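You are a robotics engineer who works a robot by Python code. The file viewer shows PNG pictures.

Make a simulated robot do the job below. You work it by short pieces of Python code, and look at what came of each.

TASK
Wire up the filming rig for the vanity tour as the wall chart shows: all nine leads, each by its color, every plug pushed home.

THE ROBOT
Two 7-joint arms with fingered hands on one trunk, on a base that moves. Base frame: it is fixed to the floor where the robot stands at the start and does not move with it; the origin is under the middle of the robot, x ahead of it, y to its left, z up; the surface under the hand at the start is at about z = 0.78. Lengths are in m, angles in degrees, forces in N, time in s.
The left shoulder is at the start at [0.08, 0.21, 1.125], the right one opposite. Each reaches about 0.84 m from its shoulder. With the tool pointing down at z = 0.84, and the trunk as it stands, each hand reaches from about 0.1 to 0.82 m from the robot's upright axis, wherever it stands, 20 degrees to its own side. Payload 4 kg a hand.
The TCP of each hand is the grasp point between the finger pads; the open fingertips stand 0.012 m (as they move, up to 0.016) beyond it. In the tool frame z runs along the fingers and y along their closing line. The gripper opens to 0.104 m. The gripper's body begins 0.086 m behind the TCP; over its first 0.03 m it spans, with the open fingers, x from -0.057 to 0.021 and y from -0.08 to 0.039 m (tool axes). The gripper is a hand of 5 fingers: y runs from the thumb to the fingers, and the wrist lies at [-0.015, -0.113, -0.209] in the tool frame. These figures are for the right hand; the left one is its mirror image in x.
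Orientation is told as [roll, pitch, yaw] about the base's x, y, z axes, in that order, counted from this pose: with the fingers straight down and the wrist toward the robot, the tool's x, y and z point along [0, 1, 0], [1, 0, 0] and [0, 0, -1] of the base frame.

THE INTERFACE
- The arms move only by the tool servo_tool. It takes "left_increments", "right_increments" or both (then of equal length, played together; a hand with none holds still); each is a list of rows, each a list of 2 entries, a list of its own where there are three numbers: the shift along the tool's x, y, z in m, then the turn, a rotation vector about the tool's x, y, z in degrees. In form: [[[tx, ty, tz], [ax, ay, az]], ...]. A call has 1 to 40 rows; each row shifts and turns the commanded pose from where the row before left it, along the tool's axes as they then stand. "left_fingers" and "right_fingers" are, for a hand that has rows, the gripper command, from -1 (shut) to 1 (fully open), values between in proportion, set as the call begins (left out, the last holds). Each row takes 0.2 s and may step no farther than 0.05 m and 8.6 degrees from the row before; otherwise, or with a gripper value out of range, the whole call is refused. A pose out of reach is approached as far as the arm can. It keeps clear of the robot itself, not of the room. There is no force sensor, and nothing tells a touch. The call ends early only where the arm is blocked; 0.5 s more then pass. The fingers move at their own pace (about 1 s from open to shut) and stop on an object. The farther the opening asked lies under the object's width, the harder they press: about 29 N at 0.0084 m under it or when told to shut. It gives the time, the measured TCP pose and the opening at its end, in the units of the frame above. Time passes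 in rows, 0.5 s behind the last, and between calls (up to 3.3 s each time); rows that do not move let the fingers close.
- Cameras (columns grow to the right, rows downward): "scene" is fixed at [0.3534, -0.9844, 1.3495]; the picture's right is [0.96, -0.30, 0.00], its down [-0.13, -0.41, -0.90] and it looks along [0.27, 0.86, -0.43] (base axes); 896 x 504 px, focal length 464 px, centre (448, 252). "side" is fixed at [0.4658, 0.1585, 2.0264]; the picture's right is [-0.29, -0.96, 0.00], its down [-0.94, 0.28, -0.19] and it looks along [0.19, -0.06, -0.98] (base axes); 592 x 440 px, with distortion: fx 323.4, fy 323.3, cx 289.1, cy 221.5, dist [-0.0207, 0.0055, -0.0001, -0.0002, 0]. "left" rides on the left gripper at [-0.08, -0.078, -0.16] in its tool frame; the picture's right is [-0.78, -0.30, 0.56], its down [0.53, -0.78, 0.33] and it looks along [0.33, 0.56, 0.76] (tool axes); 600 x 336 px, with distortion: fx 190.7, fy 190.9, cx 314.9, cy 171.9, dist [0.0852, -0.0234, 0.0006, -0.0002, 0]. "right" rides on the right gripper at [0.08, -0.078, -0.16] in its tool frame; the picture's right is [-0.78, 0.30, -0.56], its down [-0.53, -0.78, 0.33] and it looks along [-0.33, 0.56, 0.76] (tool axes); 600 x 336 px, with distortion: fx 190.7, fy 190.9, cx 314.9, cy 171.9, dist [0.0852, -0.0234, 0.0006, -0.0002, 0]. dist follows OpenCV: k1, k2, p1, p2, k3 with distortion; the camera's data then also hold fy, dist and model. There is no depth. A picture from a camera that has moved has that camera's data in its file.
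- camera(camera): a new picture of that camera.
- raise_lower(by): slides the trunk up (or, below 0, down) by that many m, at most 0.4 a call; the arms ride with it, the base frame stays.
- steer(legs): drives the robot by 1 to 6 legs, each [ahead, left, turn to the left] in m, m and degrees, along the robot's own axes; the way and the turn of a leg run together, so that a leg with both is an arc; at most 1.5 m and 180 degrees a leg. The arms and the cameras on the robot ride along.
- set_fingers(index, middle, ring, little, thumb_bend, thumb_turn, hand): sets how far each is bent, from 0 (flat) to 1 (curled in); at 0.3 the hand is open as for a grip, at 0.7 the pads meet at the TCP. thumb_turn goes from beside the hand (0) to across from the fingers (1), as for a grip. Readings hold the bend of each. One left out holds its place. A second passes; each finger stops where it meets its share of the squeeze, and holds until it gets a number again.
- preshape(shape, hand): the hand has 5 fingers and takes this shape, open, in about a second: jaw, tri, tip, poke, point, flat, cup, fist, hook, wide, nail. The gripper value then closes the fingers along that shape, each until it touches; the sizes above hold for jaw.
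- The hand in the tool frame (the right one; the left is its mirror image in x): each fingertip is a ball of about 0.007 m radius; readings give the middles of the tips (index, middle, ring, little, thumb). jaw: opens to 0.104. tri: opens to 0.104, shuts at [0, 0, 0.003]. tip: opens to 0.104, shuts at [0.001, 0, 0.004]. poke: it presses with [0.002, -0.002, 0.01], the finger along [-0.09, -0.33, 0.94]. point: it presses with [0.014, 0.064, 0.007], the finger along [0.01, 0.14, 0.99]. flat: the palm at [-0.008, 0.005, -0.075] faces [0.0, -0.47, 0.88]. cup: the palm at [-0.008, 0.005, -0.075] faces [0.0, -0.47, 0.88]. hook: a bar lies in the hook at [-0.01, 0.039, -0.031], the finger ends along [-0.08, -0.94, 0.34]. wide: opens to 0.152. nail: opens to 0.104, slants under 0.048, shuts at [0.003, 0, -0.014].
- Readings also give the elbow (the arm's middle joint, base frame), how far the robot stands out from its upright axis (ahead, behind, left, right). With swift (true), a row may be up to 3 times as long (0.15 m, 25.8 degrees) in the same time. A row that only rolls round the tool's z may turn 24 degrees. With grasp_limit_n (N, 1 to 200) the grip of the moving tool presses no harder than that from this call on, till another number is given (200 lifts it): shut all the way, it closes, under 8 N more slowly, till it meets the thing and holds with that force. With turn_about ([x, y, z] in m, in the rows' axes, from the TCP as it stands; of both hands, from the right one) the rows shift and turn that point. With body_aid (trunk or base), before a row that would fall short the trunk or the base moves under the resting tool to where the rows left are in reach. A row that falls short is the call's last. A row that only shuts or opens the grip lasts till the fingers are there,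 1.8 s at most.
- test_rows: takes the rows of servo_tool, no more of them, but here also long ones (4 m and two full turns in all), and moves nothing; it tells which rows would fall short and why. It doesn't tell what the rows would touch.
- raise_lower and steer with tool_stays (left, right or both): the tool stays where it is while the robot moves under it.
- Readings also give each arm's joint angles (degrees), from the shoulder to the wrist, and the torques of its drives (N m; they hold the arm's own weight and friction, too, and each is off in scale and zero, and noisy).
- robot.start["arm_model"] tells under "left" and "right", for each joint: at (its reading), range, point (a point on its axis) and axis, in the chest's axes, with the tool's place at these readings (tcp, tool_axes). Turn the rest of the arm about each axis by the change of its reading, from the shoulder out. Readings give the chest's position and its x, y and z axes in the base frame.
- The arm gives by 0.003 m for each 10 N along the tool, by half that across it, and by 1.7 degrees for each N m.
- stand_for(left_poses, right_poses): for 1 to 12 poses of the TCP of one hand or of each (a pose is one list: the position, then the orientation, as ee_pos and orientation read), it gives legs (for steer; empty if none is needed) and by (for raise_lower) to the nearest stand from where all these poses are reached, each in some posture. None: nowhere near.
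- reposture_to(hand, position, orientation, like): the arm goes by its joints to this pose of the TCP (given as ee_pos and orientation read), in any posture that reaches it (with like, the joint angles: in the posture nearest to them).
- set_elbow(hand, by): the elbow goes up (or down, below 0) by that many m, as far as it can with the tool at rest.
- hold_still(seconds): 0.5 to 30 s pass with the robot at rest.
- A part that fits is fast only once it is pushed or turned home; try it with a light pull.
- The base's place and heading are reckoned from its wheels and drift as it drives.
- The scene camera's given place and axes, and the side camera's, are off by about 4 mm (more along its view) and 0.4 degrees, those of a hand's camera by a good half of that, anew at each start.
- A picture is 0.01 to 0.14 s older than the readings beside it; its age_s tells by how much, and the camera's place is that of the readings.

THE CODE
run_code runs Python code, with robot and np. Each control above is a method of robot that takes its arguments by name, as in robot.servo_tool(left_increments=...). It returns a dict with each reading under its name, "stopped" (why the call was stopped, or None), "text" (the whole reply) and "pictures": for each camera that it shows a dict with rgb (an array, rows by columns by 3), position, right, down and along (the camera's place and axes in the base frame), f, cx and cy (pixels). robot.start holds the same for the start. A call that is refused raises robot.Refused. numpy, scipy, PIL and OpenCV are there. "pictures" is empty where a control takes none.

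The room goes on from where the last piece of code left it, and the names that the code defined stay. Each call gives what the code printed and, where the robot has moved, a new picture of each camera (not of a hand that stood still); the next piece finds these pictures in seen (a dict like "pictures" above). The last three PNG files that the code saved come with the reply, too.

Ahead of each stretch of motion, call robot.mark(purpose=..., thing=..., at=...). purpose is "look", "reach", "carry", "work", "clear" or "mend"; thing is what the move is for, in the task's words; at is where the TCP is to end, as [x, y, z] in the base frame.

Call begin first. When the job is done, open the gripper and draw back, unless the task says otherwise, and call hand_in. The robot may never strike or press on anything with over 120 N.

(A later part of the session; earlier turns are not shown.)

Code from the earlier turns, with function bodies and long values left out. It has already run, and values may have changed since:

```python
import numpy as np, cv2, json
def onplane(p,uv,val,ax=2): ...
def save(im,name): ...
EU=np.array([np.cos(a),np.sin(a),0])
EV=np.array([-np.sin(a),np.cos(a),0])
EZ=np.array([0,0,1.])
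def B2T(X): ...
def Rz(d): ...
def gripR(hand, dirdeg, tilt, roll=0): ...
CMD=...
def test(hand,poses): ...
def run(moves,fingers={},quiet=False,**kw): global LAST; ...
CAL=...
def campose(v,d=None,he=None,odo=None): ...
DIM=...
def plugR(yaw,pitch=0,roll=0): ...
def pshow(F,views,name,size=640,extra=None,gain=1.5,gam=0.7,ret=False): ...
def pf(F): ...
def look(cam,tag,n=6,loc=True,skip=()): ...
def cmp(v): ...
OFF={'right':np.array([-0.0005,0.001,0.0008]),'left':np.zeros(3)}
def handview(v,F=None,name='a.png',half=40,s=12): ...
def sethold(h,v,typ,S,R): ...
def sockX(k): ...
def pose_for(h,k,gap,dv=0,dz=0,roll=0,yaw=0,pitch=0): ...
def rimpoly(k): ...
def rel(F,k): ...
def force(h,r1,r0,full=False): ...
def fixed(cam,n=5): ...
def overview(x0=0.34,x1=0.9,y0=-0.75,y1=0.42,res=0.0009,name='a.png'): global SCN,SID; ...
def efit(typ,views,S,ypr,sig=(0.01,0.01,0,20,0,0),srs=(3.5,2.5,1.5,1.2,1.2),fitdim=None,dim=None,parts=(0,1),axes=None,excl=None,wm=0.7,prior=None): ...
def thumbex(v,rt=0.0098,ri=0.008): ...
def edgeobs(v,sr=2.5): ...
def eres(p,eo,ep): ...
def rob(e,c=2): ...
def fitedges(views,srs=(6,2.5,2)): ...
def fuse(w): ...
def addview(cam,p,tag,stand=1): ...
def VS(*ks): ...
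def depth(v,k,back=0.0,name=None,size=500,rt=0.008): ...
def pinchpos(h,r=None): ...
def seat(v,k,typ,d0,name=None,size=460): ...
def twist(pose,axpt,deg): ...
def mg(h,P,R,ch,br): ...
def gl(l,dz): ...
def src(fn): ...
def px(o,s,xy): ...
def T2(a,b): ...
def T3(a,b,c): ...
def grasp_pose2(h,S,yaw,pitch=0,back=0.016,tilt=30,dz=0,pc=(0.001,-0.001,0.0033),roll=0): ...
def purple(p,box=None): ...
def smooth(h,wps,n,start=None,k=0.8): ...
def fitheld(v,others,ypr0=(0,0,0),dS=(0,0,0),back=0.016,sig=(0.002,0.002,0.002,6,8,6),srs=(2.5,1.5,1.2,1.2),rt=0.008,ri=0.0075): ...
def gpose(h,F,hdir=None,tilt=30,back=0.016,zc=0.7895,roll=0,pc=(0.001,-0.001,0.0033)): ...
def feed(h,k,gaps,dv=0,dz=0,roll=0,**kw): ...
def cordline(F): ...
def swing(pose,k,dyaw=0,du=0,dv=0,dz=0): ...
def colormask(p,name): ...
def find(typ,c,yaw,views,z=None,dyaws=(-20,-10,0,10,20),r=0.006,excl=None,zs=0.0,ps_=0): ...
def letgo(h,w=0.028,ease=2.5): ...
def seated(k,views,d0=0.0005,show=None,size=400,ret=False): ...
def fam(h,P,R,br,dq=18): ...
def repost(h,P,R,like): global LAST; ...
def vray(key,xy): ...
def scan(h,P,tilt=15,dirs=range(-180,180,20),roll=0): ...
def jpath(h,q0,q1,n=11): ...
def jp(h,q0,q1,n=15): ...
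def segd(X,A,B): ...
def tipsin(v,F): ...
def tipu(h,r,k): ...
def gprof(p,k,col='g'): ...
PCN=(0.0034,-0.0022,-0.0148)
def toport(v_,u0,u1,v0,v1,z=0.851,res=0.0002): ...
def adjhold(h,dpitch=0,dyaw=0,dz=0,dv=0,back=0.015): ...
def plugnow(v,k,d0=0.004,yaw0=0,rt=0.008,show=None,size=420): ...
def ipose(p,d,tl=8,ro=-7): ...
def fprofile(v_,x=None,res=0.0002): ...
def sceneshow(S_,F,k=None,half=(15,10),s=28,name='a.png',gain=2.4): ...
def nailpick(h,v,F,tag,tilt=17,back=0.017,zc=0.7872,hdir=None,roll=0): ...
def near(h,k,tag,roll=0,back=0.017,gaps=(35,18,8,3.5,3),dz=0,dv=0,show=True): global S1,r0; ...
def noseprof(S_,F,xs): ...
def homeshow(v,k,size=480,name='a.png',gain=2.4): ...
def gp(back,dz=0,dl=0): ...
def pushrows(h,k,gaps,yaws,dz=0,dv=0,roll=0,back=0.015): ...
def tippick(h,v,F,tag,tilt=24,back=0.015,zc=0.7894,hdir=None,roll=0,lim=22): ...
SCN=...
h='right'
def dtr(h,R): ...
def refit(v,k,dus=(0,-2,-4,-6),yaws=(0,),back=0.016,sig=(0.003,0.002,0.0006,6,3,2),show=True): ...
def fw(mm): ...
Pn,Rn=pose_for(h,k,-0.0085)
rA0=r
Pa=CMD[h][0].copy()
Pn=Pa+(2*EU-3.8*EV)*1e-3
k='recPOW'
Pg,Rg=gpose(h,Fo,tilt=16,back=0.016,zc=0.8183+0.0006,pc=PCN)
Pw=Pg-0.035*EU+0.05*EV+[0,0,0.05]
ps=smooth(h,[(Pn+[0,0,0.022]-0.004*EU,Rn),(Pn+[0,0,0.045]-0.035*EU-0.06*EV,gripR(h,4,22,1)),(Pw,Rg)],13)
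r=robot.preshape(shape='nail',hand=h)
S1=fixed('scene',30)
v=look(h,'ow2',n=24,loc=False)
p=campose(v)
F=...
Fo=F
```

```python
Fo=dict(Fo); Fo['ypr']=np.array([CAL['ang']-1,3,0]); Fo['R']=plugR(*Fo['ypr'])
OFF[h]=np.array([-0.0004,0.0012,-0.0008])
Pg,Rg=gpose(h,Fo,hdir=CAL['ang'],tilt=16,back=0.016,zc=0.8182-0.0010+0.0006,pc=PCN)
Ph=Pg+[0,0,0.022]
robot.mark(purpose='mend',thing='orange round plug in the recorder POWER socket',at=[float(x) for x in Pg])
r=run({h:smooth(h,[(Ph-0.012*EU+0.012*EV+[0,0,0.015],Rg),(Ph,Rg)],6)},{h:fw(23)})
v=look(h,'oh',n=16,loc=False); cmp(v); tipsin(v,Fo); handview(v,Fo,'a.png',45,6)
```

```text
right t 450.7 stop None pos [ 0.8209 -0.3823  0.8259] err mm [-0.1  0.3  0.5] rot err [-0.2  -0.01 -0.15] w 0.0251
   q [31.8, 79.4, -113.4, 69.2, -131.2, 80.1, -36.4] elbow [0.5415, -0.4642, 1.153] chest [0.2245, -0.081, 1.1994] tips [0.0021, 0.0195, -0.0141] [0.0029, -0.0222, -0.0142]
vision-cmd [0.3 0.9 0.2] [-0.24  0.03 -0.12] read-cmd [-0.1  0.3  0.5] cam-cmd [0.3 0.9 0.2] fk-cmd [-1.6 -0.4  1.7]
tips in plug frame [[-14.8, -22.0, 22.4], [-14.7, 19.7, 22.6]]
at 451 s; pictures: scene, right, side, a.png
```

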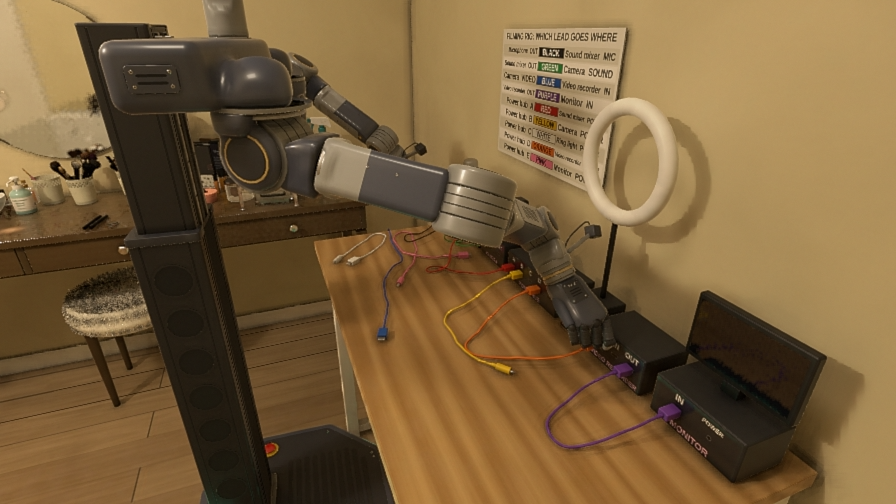

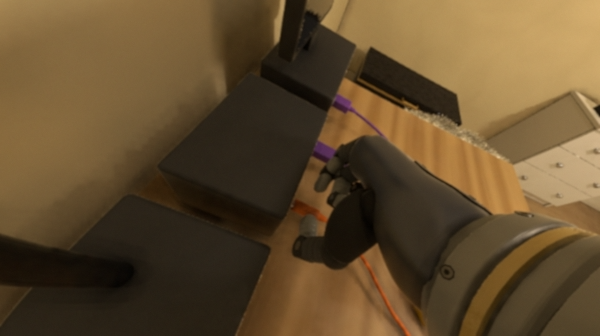

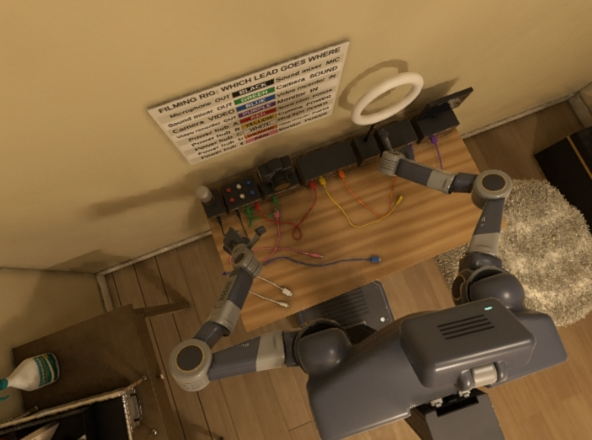

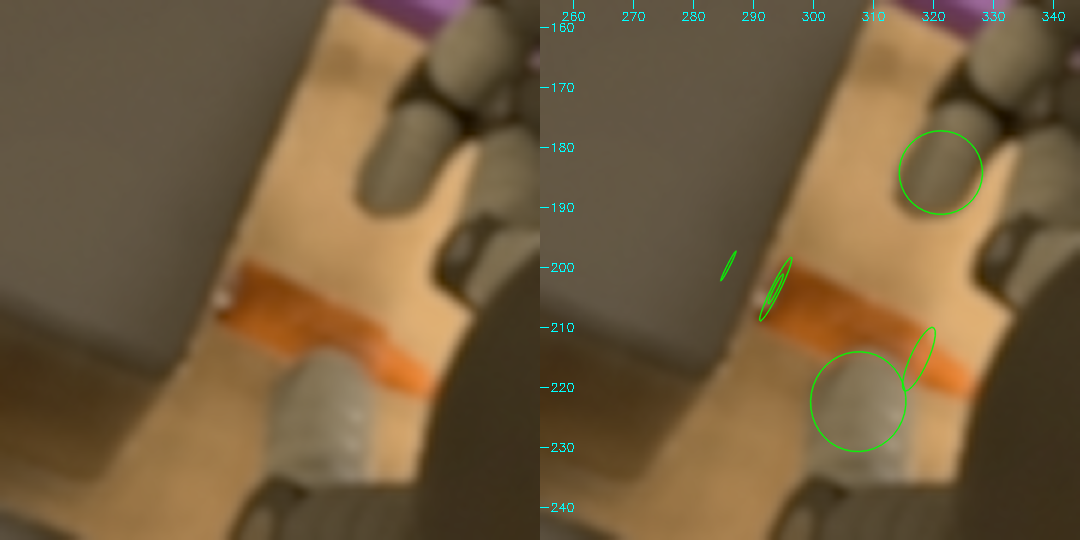

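```python
Pg=CMD[h][0]+[0,0,-0.0217]+0.0006*EV-0.001*EU
r=run({h:smooth(h,[(Pg,Rg)],3)},quiet=True); r0=r
r=run({h:[(Pg,Rg)]*3},{h:-1},grasp_limit_n=14); force(h,r,r0)
v=look(h,'og',n=16,loc=False); cmp(v); tipsin(v,Fo); handview(v,Fo,'a.png',45,6)
S1=fixed('scene',24); sceneshow(S1,Fo,k,name='b.png',s=24,gain=2.0)
```

```text
right t 453.6 stop None pos [ 0.8195 -0.3806  0.8051] err mm [-0.5  1.5  1.4] rot err [-0.2  -0.01 -0.25] w 0.0077
   q [30.8, 76.9, -114.8, 66.9, -132.5, 78.2, -35.3] elbow [0.5443, -0.4568, 1.141] chest [0.2243, -0.0809, 1.1994] tips [0.004, 0.0079, -0.014] [0.0013, -0.0129, -0.0159]
hand pushes (u,v,z) N [ 1.6 -0.1 -1.7] resid [ 0.28  0.05  0.38 -0.22  0.05 -0.02 -0.07]
vision-cmd [-0.9  1.2  0.3] [-0.23  0.   -0.18] read-cmd [-0.5  1.5  1.4] cam-cmd [-0.9  1.2  0.3] fk-cmd [-2.6  0.6  0.8]
tips in plug frame [[-16.5, -9.4, 1.4], [-19.9, 11.3, 2.5]]
at 454 s; pictures: scene, right, side, a.png, b.png
```

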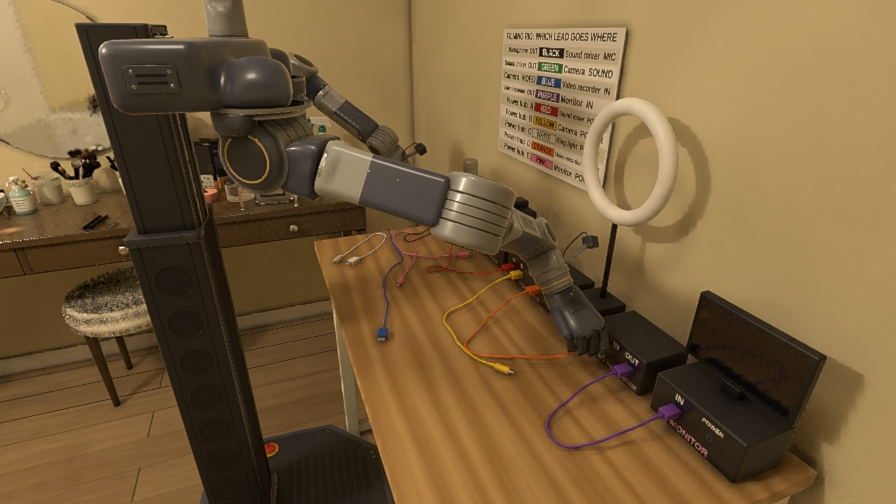

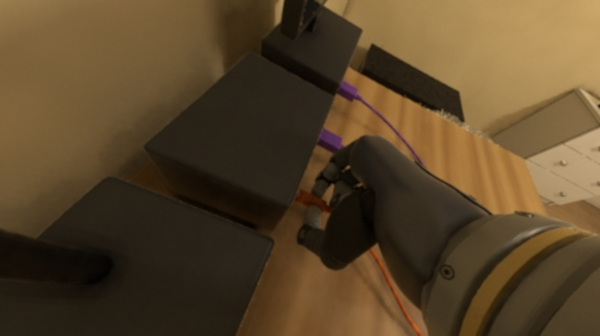

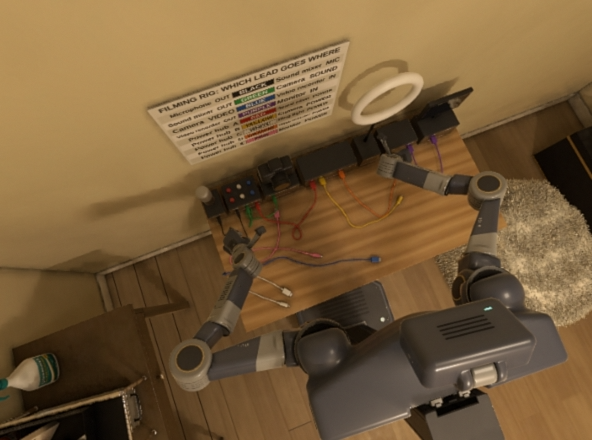

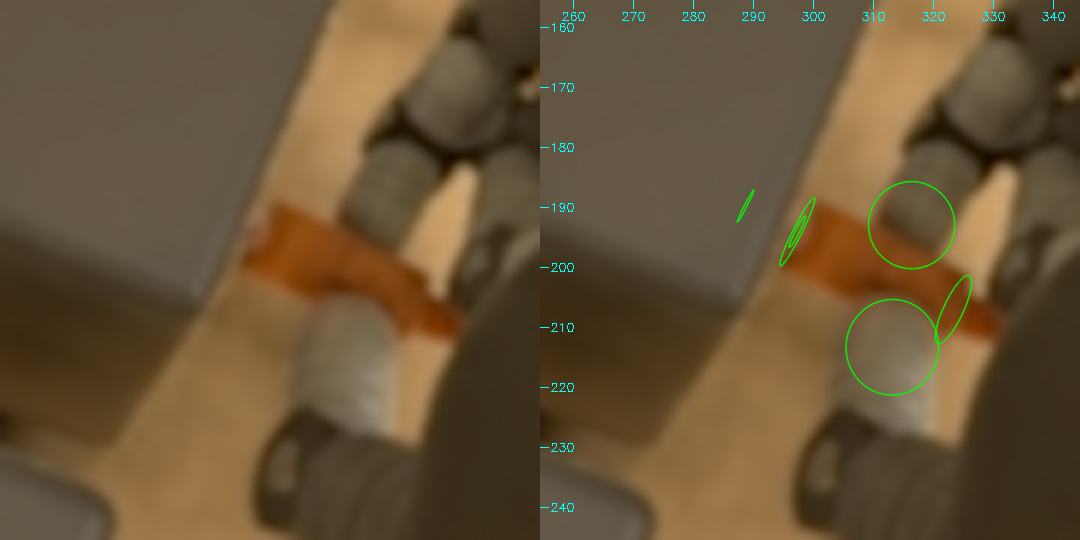

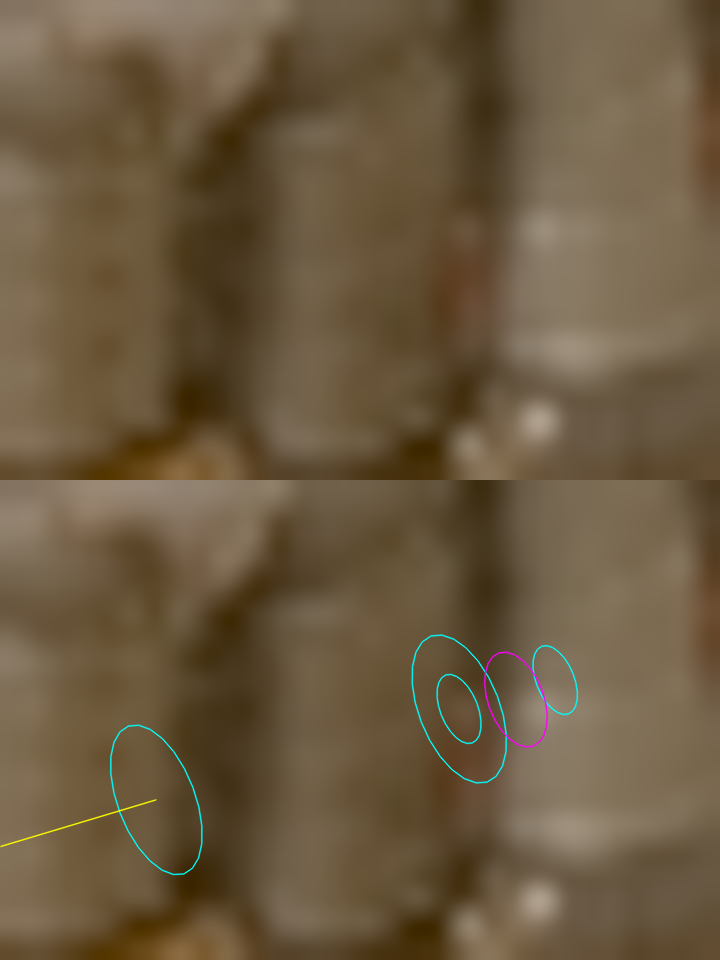

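```python
F=efit('dc',[(h,campose(v))],Fo['S'],[CAL['ang']-2,4,0],sig=(0.002,0.001,0.0002,4,0.5,0),srs=(2,1.5,1.2),axes=[EU,EV,EZ],parts=(0,),excl={h:thumbex(v,0.008)}); rel(F,k); tipsin(v,F)
sethold(h,v,'dc',F['S'],F['R']); OFF[h]=np.array([-0.0003,0.0008,0.0000])
print(np.round(B2T(pose_for(h,k,-0.0025)[0]-CMD[h][0])*1e3,1),dtr(h,pose_for(h,k,-0.0025)[1]))
r=feed(h,k,[-2.8,-2,-2],quiet=True); tipu(h,r,k); force(h,r,r0)
v=look(h,'ob',n=16,loc=False); cmp(v)
F,vs=fitheld(v,[],back=0.017,sig=(0.002,0.002,0.0003,6,1,0)); rel(F,k); tipsin(v,F)
pshow(F,vs,'a.png',420,extra=[rimpoly(k)],gain=2.2)
```

```text
tip-socket (u,v,z) mm [3.71 0.74 0.5 ] yaw,pitch,roll [-0.2  4.   0. ]
tips in plug frame [[-16.2, -9.2, 1.6], [-19.2, 11.6, 2.8]]
[-2.8 -0.4  1.6] [ 4.4 12.  -0.2]
  tip by reading (u,v,z) mm [ 3.6  0.8 -1. ] w 0.0071 [0.004, 0.0079, -0.014] [0.0029, -0.0125, -0.0156]
hand pushes (u,v,z) N [-2.  -0.1 -0.9] resid [ 0.14  0.22  0.23 -0.23  0.05 -0.02 -0.07]
vision-cmd [ 0.7  1.4 -0.8] [-0.1  -0.14 -0.08] read-cmd [ 1.3  1.7 -1.1] cam-cmd [ 0.7  1.4 -0.8] fk-cmd [0.1 0.2 2.2]
tip-socket (u,v,z) mm [ 3.12  0.37 -0.77] yaw,pitch,roll [-0.3  0.1 -0.1]
tips in plug frame [[-16.3, -9.2, 1.6], [-17.7, 11.2, 2.9]]
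at 455 s; pictures: scene, right, side, a.png
```

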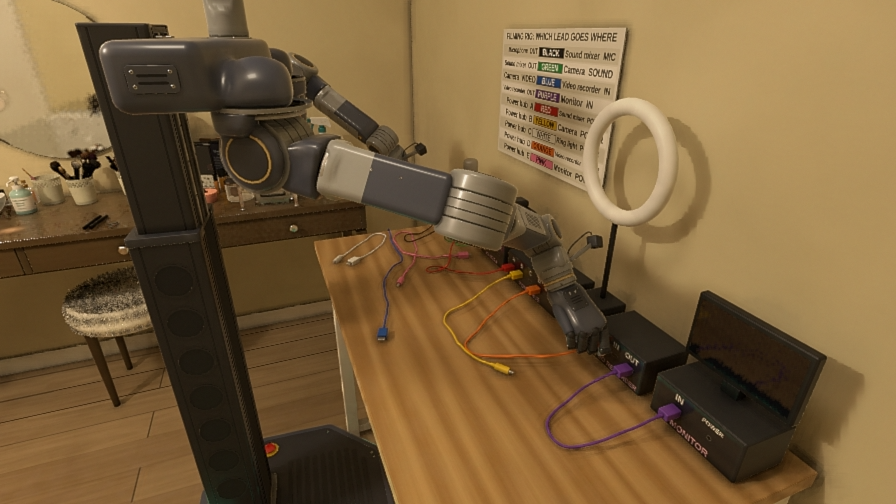

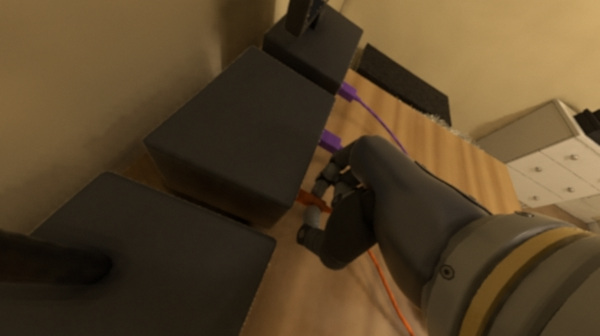

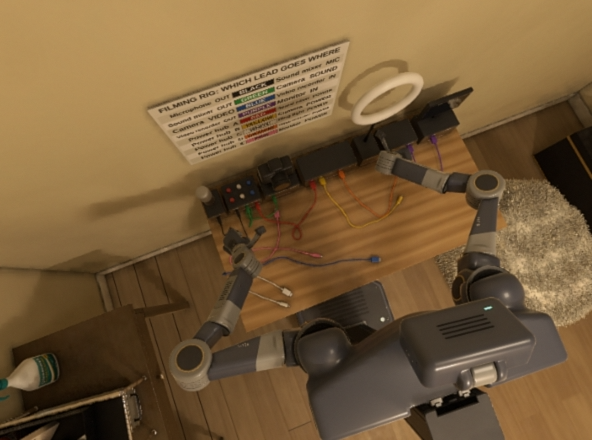

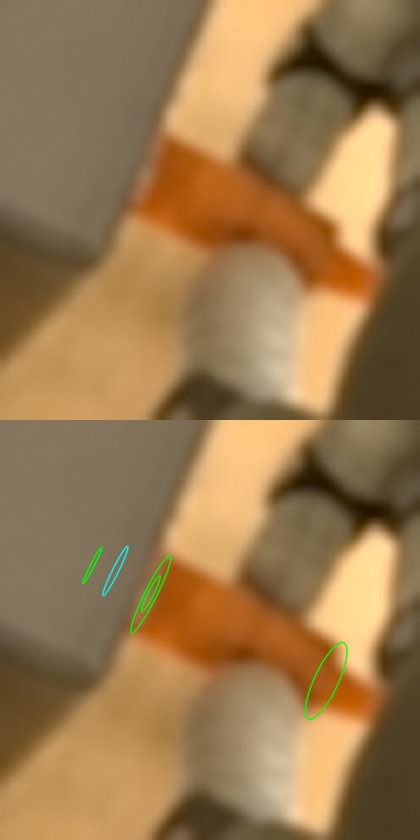

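```python
robot.mark(purpose='work',thing='push the orange plug home in the recorder',at=[float(x) for x in pose_for(h,k,-0.009)[0]])
r=run({h:pushrows(h,k,[-5,-8,-11,-13,-13],[0,-1,-2,-2.5,-2.5],dz=0.9,dv=-0.3)},quiet=True); tipu(h,r,k); force(h,r,r0)
v=look(h,'op',n=16,loc=False); cmp(v); homeshow(v,k)
```

```text
tip by reading (u,v,z) mm [ 7.7 -1.3 -1.6] w 0.0071 [0.004, 0.0079, -0.014] [-0.0004, -0.0123, -0.016]
hand pushes (u,v,z) N [12.2  0.  -2.8] resid [-0.36  0.59 -0.11 -0.34 -0.03 -0.02 -0.16]
vision-cmd [-5.3 -0.1 -2.5] [-0.4   0.14 -0.21] read-cmd [-5.6  0.5 -2.4] cam-cmd [-5.3 -0.1 -2.5] fk-cmd [-7.2 -0.3 -0.3]
tips in plug frame [[-17.6, -9.9, 0.0], [-21.4, 10.5, 0.9]]
at 456 s; pictures: scene, right, side, a.png
```

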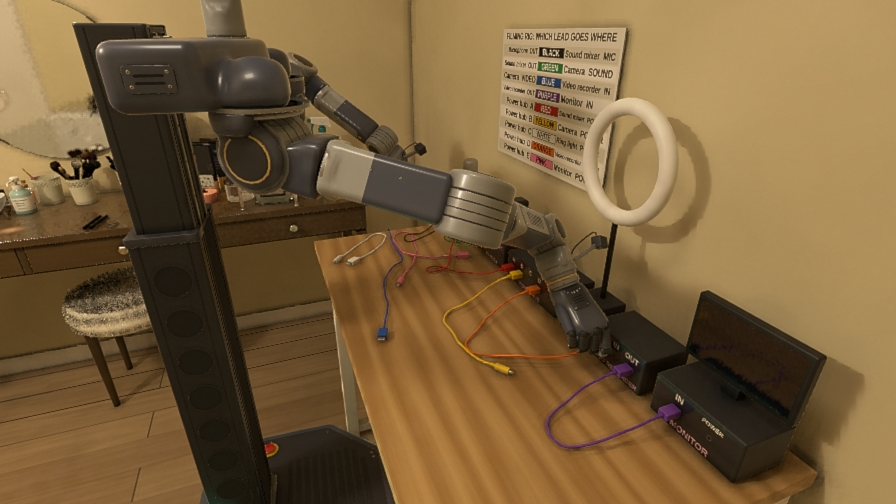

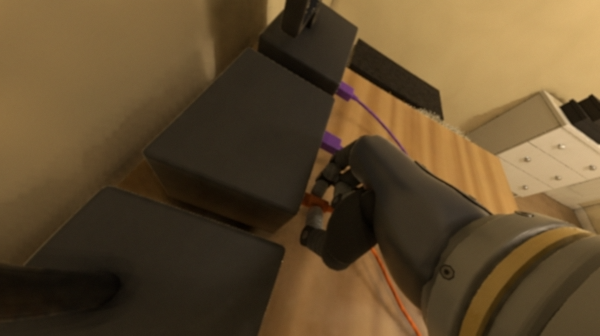

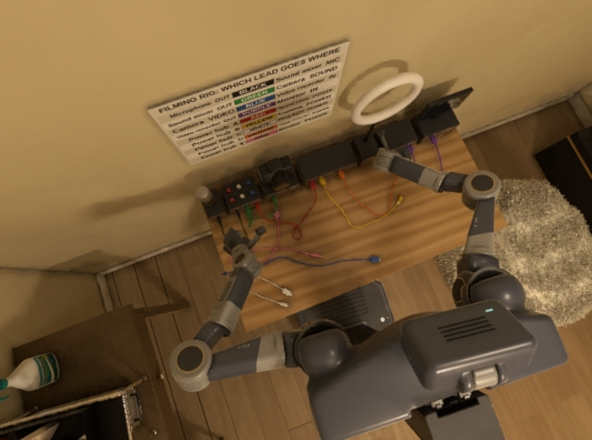

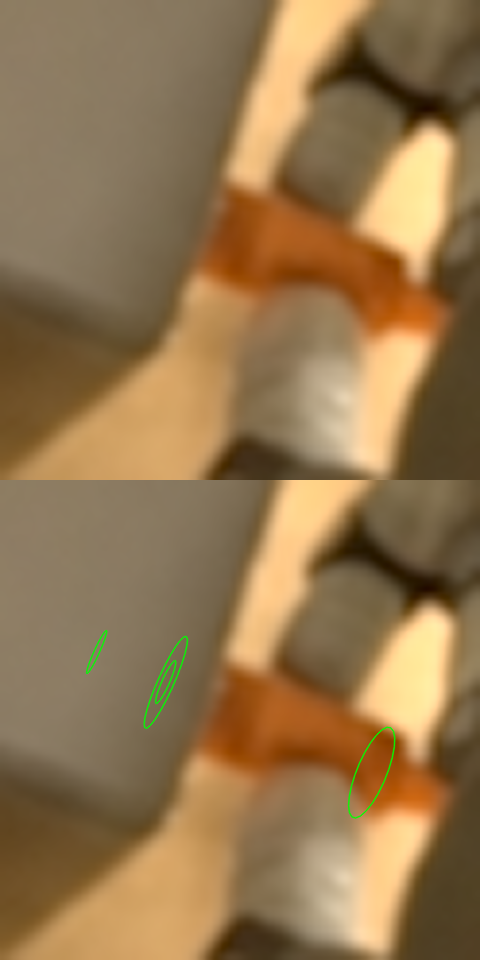

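```python
ps=pushrows(h,k,[-14],[-3],dz=2.2,dv=-0.3)+pushrows(h,k,[-16.5,-19,-19],[-3.3,-3.5,-3.5],dz=3.3,dv=-0.3)
r=run({h:ps},quiet=True); tipu(h,r,k); force(h,r,r0)
v=look(h,'op2',n=16,loc=False); cmp(v); homeshow(v,k)
```

```text
tip by reading (u,v,z) mm [12.8 -2.1  2.9] w 0.0072 [0.004, 0.0079, -0.014] [-0.0004, -0.0123, -0.016]
hand pushes (u,v,z) N [13.4  0.3 -0.9] resid [-0.04  0.68  0.21 -0.53  0.01 -0.04 -0.22]
vision-cmd [-6.5  0.5 -1.3] [-0.17  0.47 -0.08] read-cmd [-6.5 -0.  -0.3] cam-cmd [-6.5  0.5 -1.3] fk-cmd [-7.5  0.2  0.5]
tips in plug frame [[-12.9, -9.2, 3.6], [-16.3, 11.3, 4.6]]
at 457 s; pictures: scene, right, side, a.png
```

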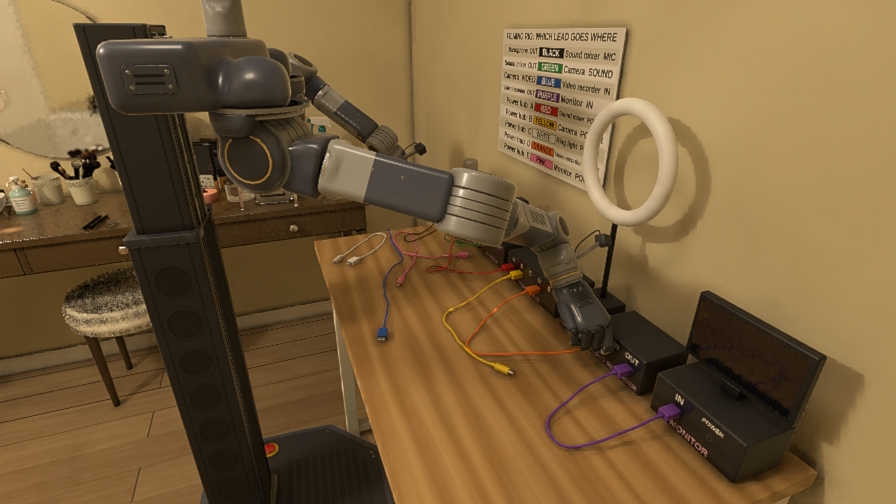

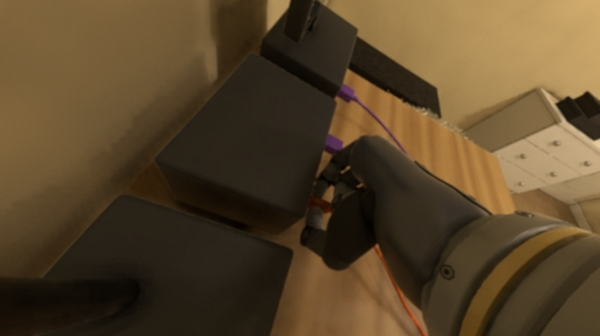

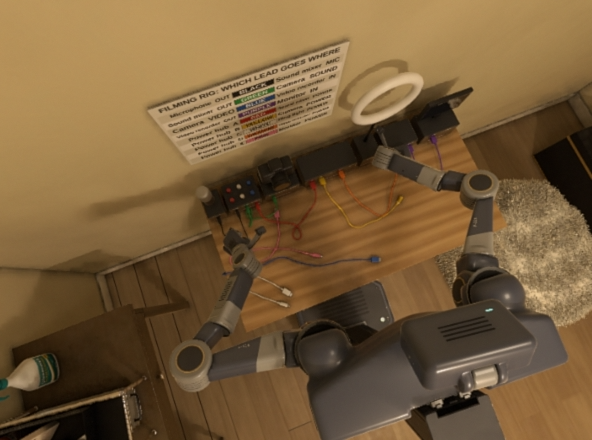

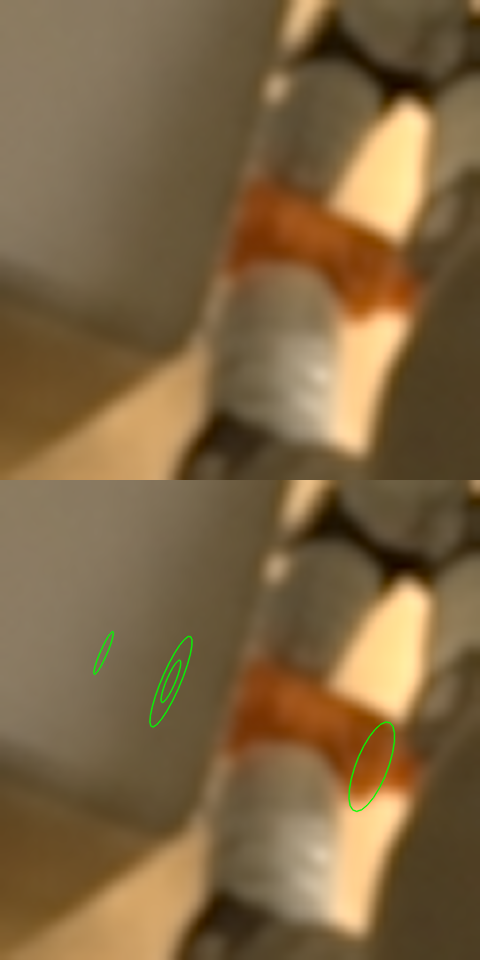

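```python
ps=pushrows(h,k,[-15],[-2.5],dz=2.2,dv=-0.3)+pushrows(h,k,[-11,-8.5,-8.5],[-1,0,0],dz=1.2,dv=-0.3)
r=run({h:ps},quiet=True); tipu(h,r,k); force(h,r,r0)
v=look(h,'opull',n=16,loc=False); cmp(v); homeshow(v,k)
```

```text
tip by reading (u,v,z) mm [8.9 0.4 1.2] w 0.0067 [0.004, 0.0079, -0.014] [0.0033, -0.0141, -0.0145]
hand pushes (u,v,z) N [-1.6 -0.1 -0.6] resid [ 0.01  0.75  0.26 -0.54  0.15 -0.03 -0.08]
vision-cmd [0.9 1.7 0.8] [-0.42  0.09 -0.04] read-cmd [-0.   1.5  0. ] cam-cmd [0.9 1.7 0.8] fk-cmd [-1.   0.7  1.6]
tips in plug frame [[-15.4, -8.6, 3.7], [-16.2, 13.4, 3.8]]
at 458 s; pictures: scene, right, side, a.png
```

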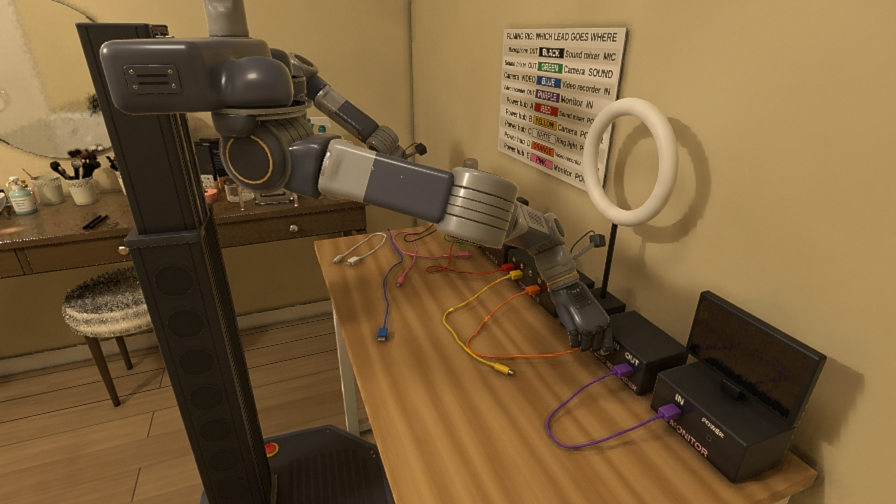

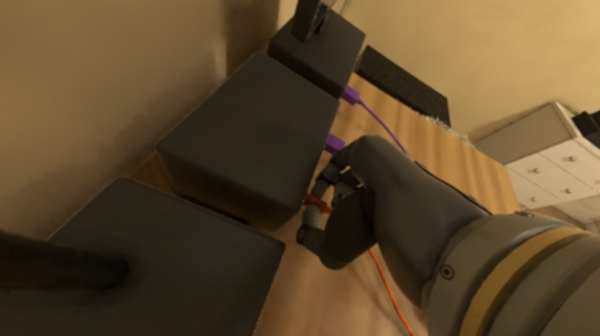

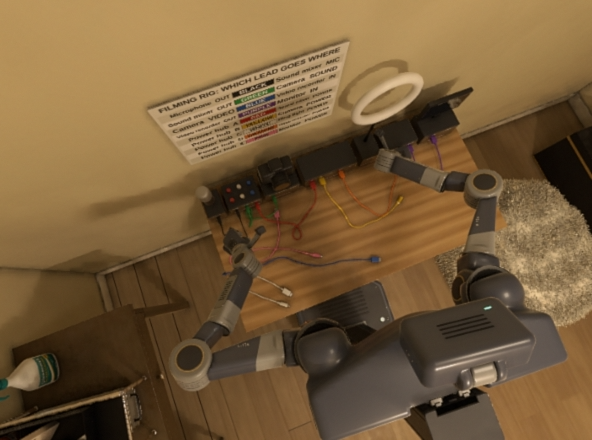

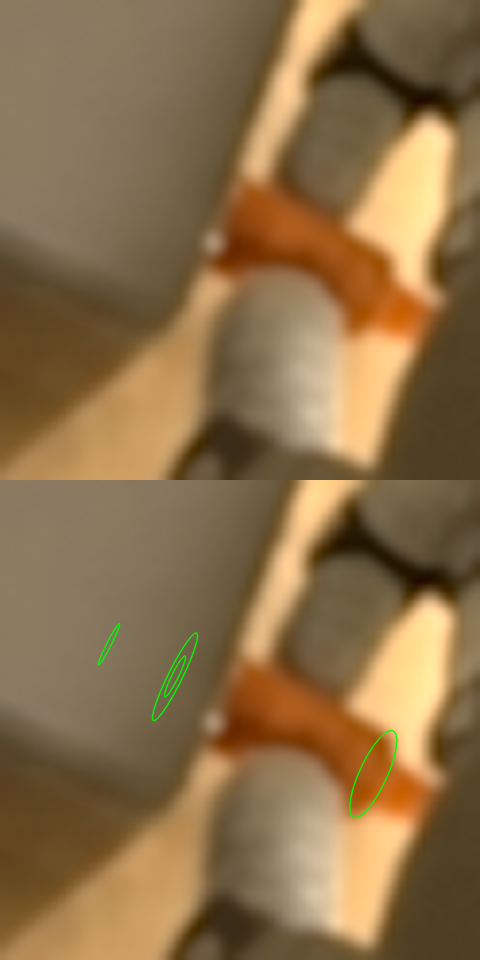

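```python
r=run({h:pushrows(h,k,[-6,-6],[0,0],dz=1.2,dv=-0.8)},quiet=True); tipu(h,r,k); force(h,r,r0)
v=look(h,'opull2',n=16,loc=False); cmp(v); homeshow(v,k,name='b.png')
Pn,Rn=pushrows(h,k,[-8.8],[0],dz=1.2,dv=-0.8)[0]
Pw=np.array([0.77,-0.43,0.865])
robot.mark(purpose='clear',thing='orange plug in the recorder',at=[float(x) for x in Pw])
r=run({h:[(Pn,Rn)]*3},{h:fw(21)},quiet=True)
r=run({h:smooth(h,[(Pn+[0,0,0.022]-0.004*EU,Rn),(Pw,gripR(h,4,16,0))],6)})
v=look(h,'oaway',n=20,loc=True); cmp(v); S1=fixed('scene',24)
seated(k,[(h,campose(v)),('scene',S1)],show='a.png')
```

```text
tip by reading (u,v,z) mm [8.  1.1 0.7] w 0.0066 [0.004, 0.0079, -0.014] [0.0034, -0.0125, -0.0145]
hand pushes (u,v,z) N [-4.9 -1.5 -0.8] resid [-0.02  0.32  0.15 -0.3   0.12 -0.    0.02]
vision-cmd [ 1.5  2.3 -1. ] [-0.31  0.07 -0.02] read-cmd [ 1.5  2.8 -0.5] cam-cmd [ 1.5  2.3 -1. ] fk-cmd [0.6 1.2 0.9]
tips in plug frame [[-17.3, -8.6, 1.9], [-18.0, 11.8, 2.1]]
right t 460.9 stop None pos [ 0.7694 -0.4283  0.8652] err mm [-0.6  1.7  0.2] rot err [-0.32  0.28 -0.2 ] w 0.0211
   q [45.6, 85.8, -113.8, 86.2, -130.8, 82.8, -35.8] elbow [0.4953, -0.5173, 1.1859] chest [0.2246, -0.0818, 1.1977] tips [0.0025, 0.0179, -0.0142] [0.002, -0.0177, -0.0153]
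loc right oaway ['recIN'] rms 0.00 d [-0.1 -0.1  0. ] [-0.  0. -0.] sd [0.43 0.49 0.93]
vision-cmd [-0.6  1.  -0.6] [-0.31  0.33 -0.2 ] read-cmd [-0.6  1.7  0.2] cam-cmd [-0.5  1.1 -0.6] fk-cmd [-2.4 -0.4  0.7]
recPOW shoulder gap mm 0.7 +- 0.5 sc 0.4 tip-socket (u,v,z) mm [8.3  0.25 0.06] yaw,pitch,roll [0.1 3.7 0. ]
at 461 s; pictures: scene, right, side, b.png, a.png
```

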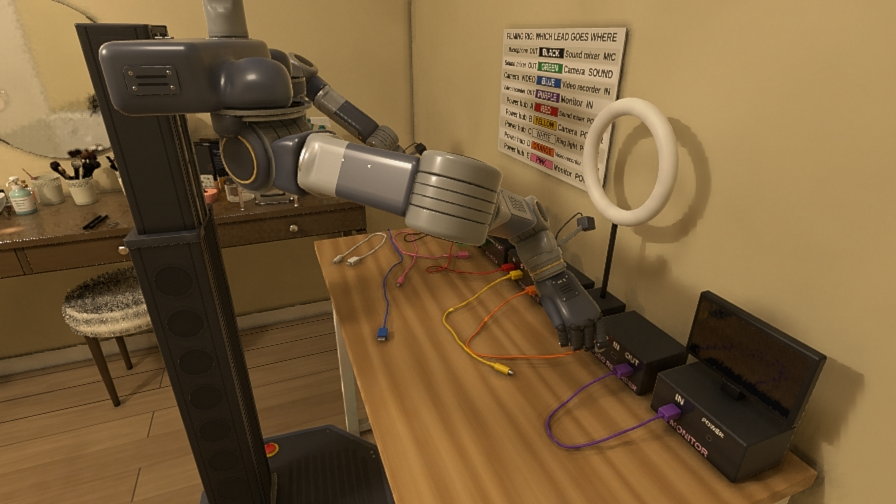

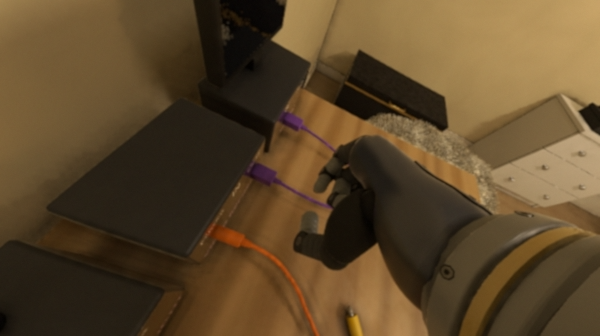

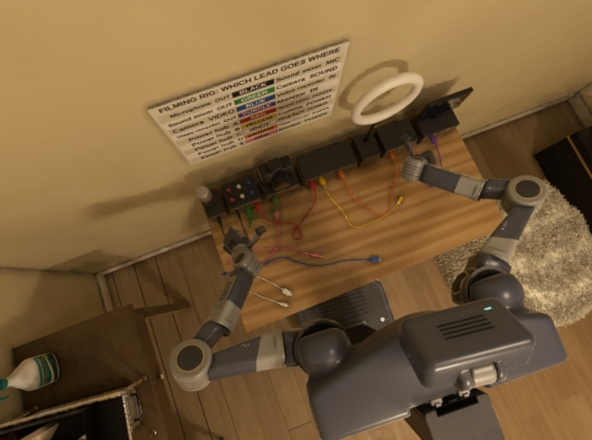

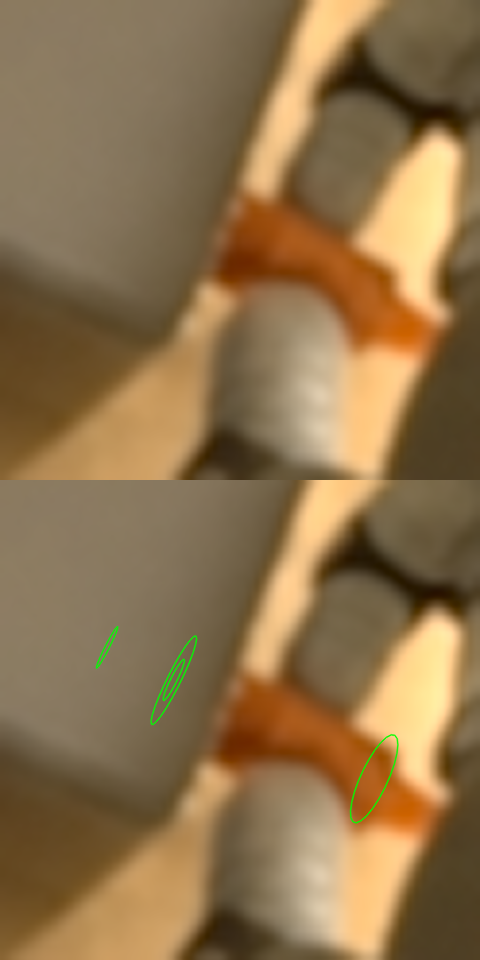

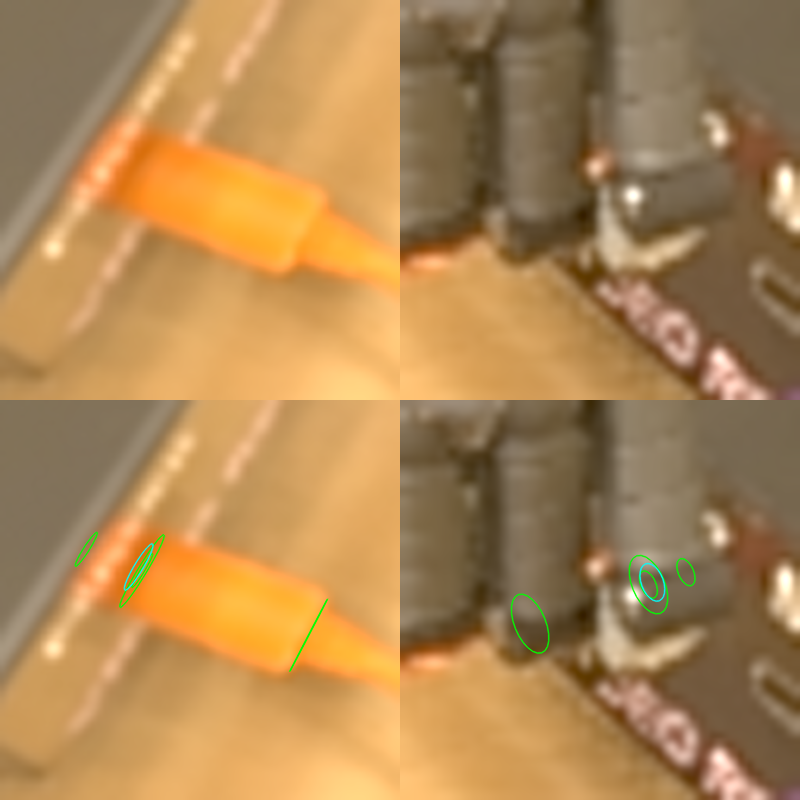

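```python
overview(0.34,0.9,-0.62,0.46,0.00075,'a.png')
vl=look('left','park',n=16,loc=True); pl=campose(vl)
save(cv2.resize(np.clip(255*(pl['f32']/255*1.5)**0.8,0,255).astype(np.uint8),None,fx=2.5,fy=2.5,interpolation=cv2.INTER_CUBIC),'b.png')
c=onplane(SCN,[505,369],0.787); print(c)
```

```text
loc left park ['mic', 'mixMIC', 'mixOUT', 'mixPOW', 'camSND', 'camPOW', 'nCam'] rms 0.04 d [-0.5 -0.  -0.4] [ 0.02  0.03 -0.01] sd [0.36 0.37 0.28]
[[ 0.6555 -0.3617  0.787 ]]
at 461 s; pictures: a.png, b.png
```

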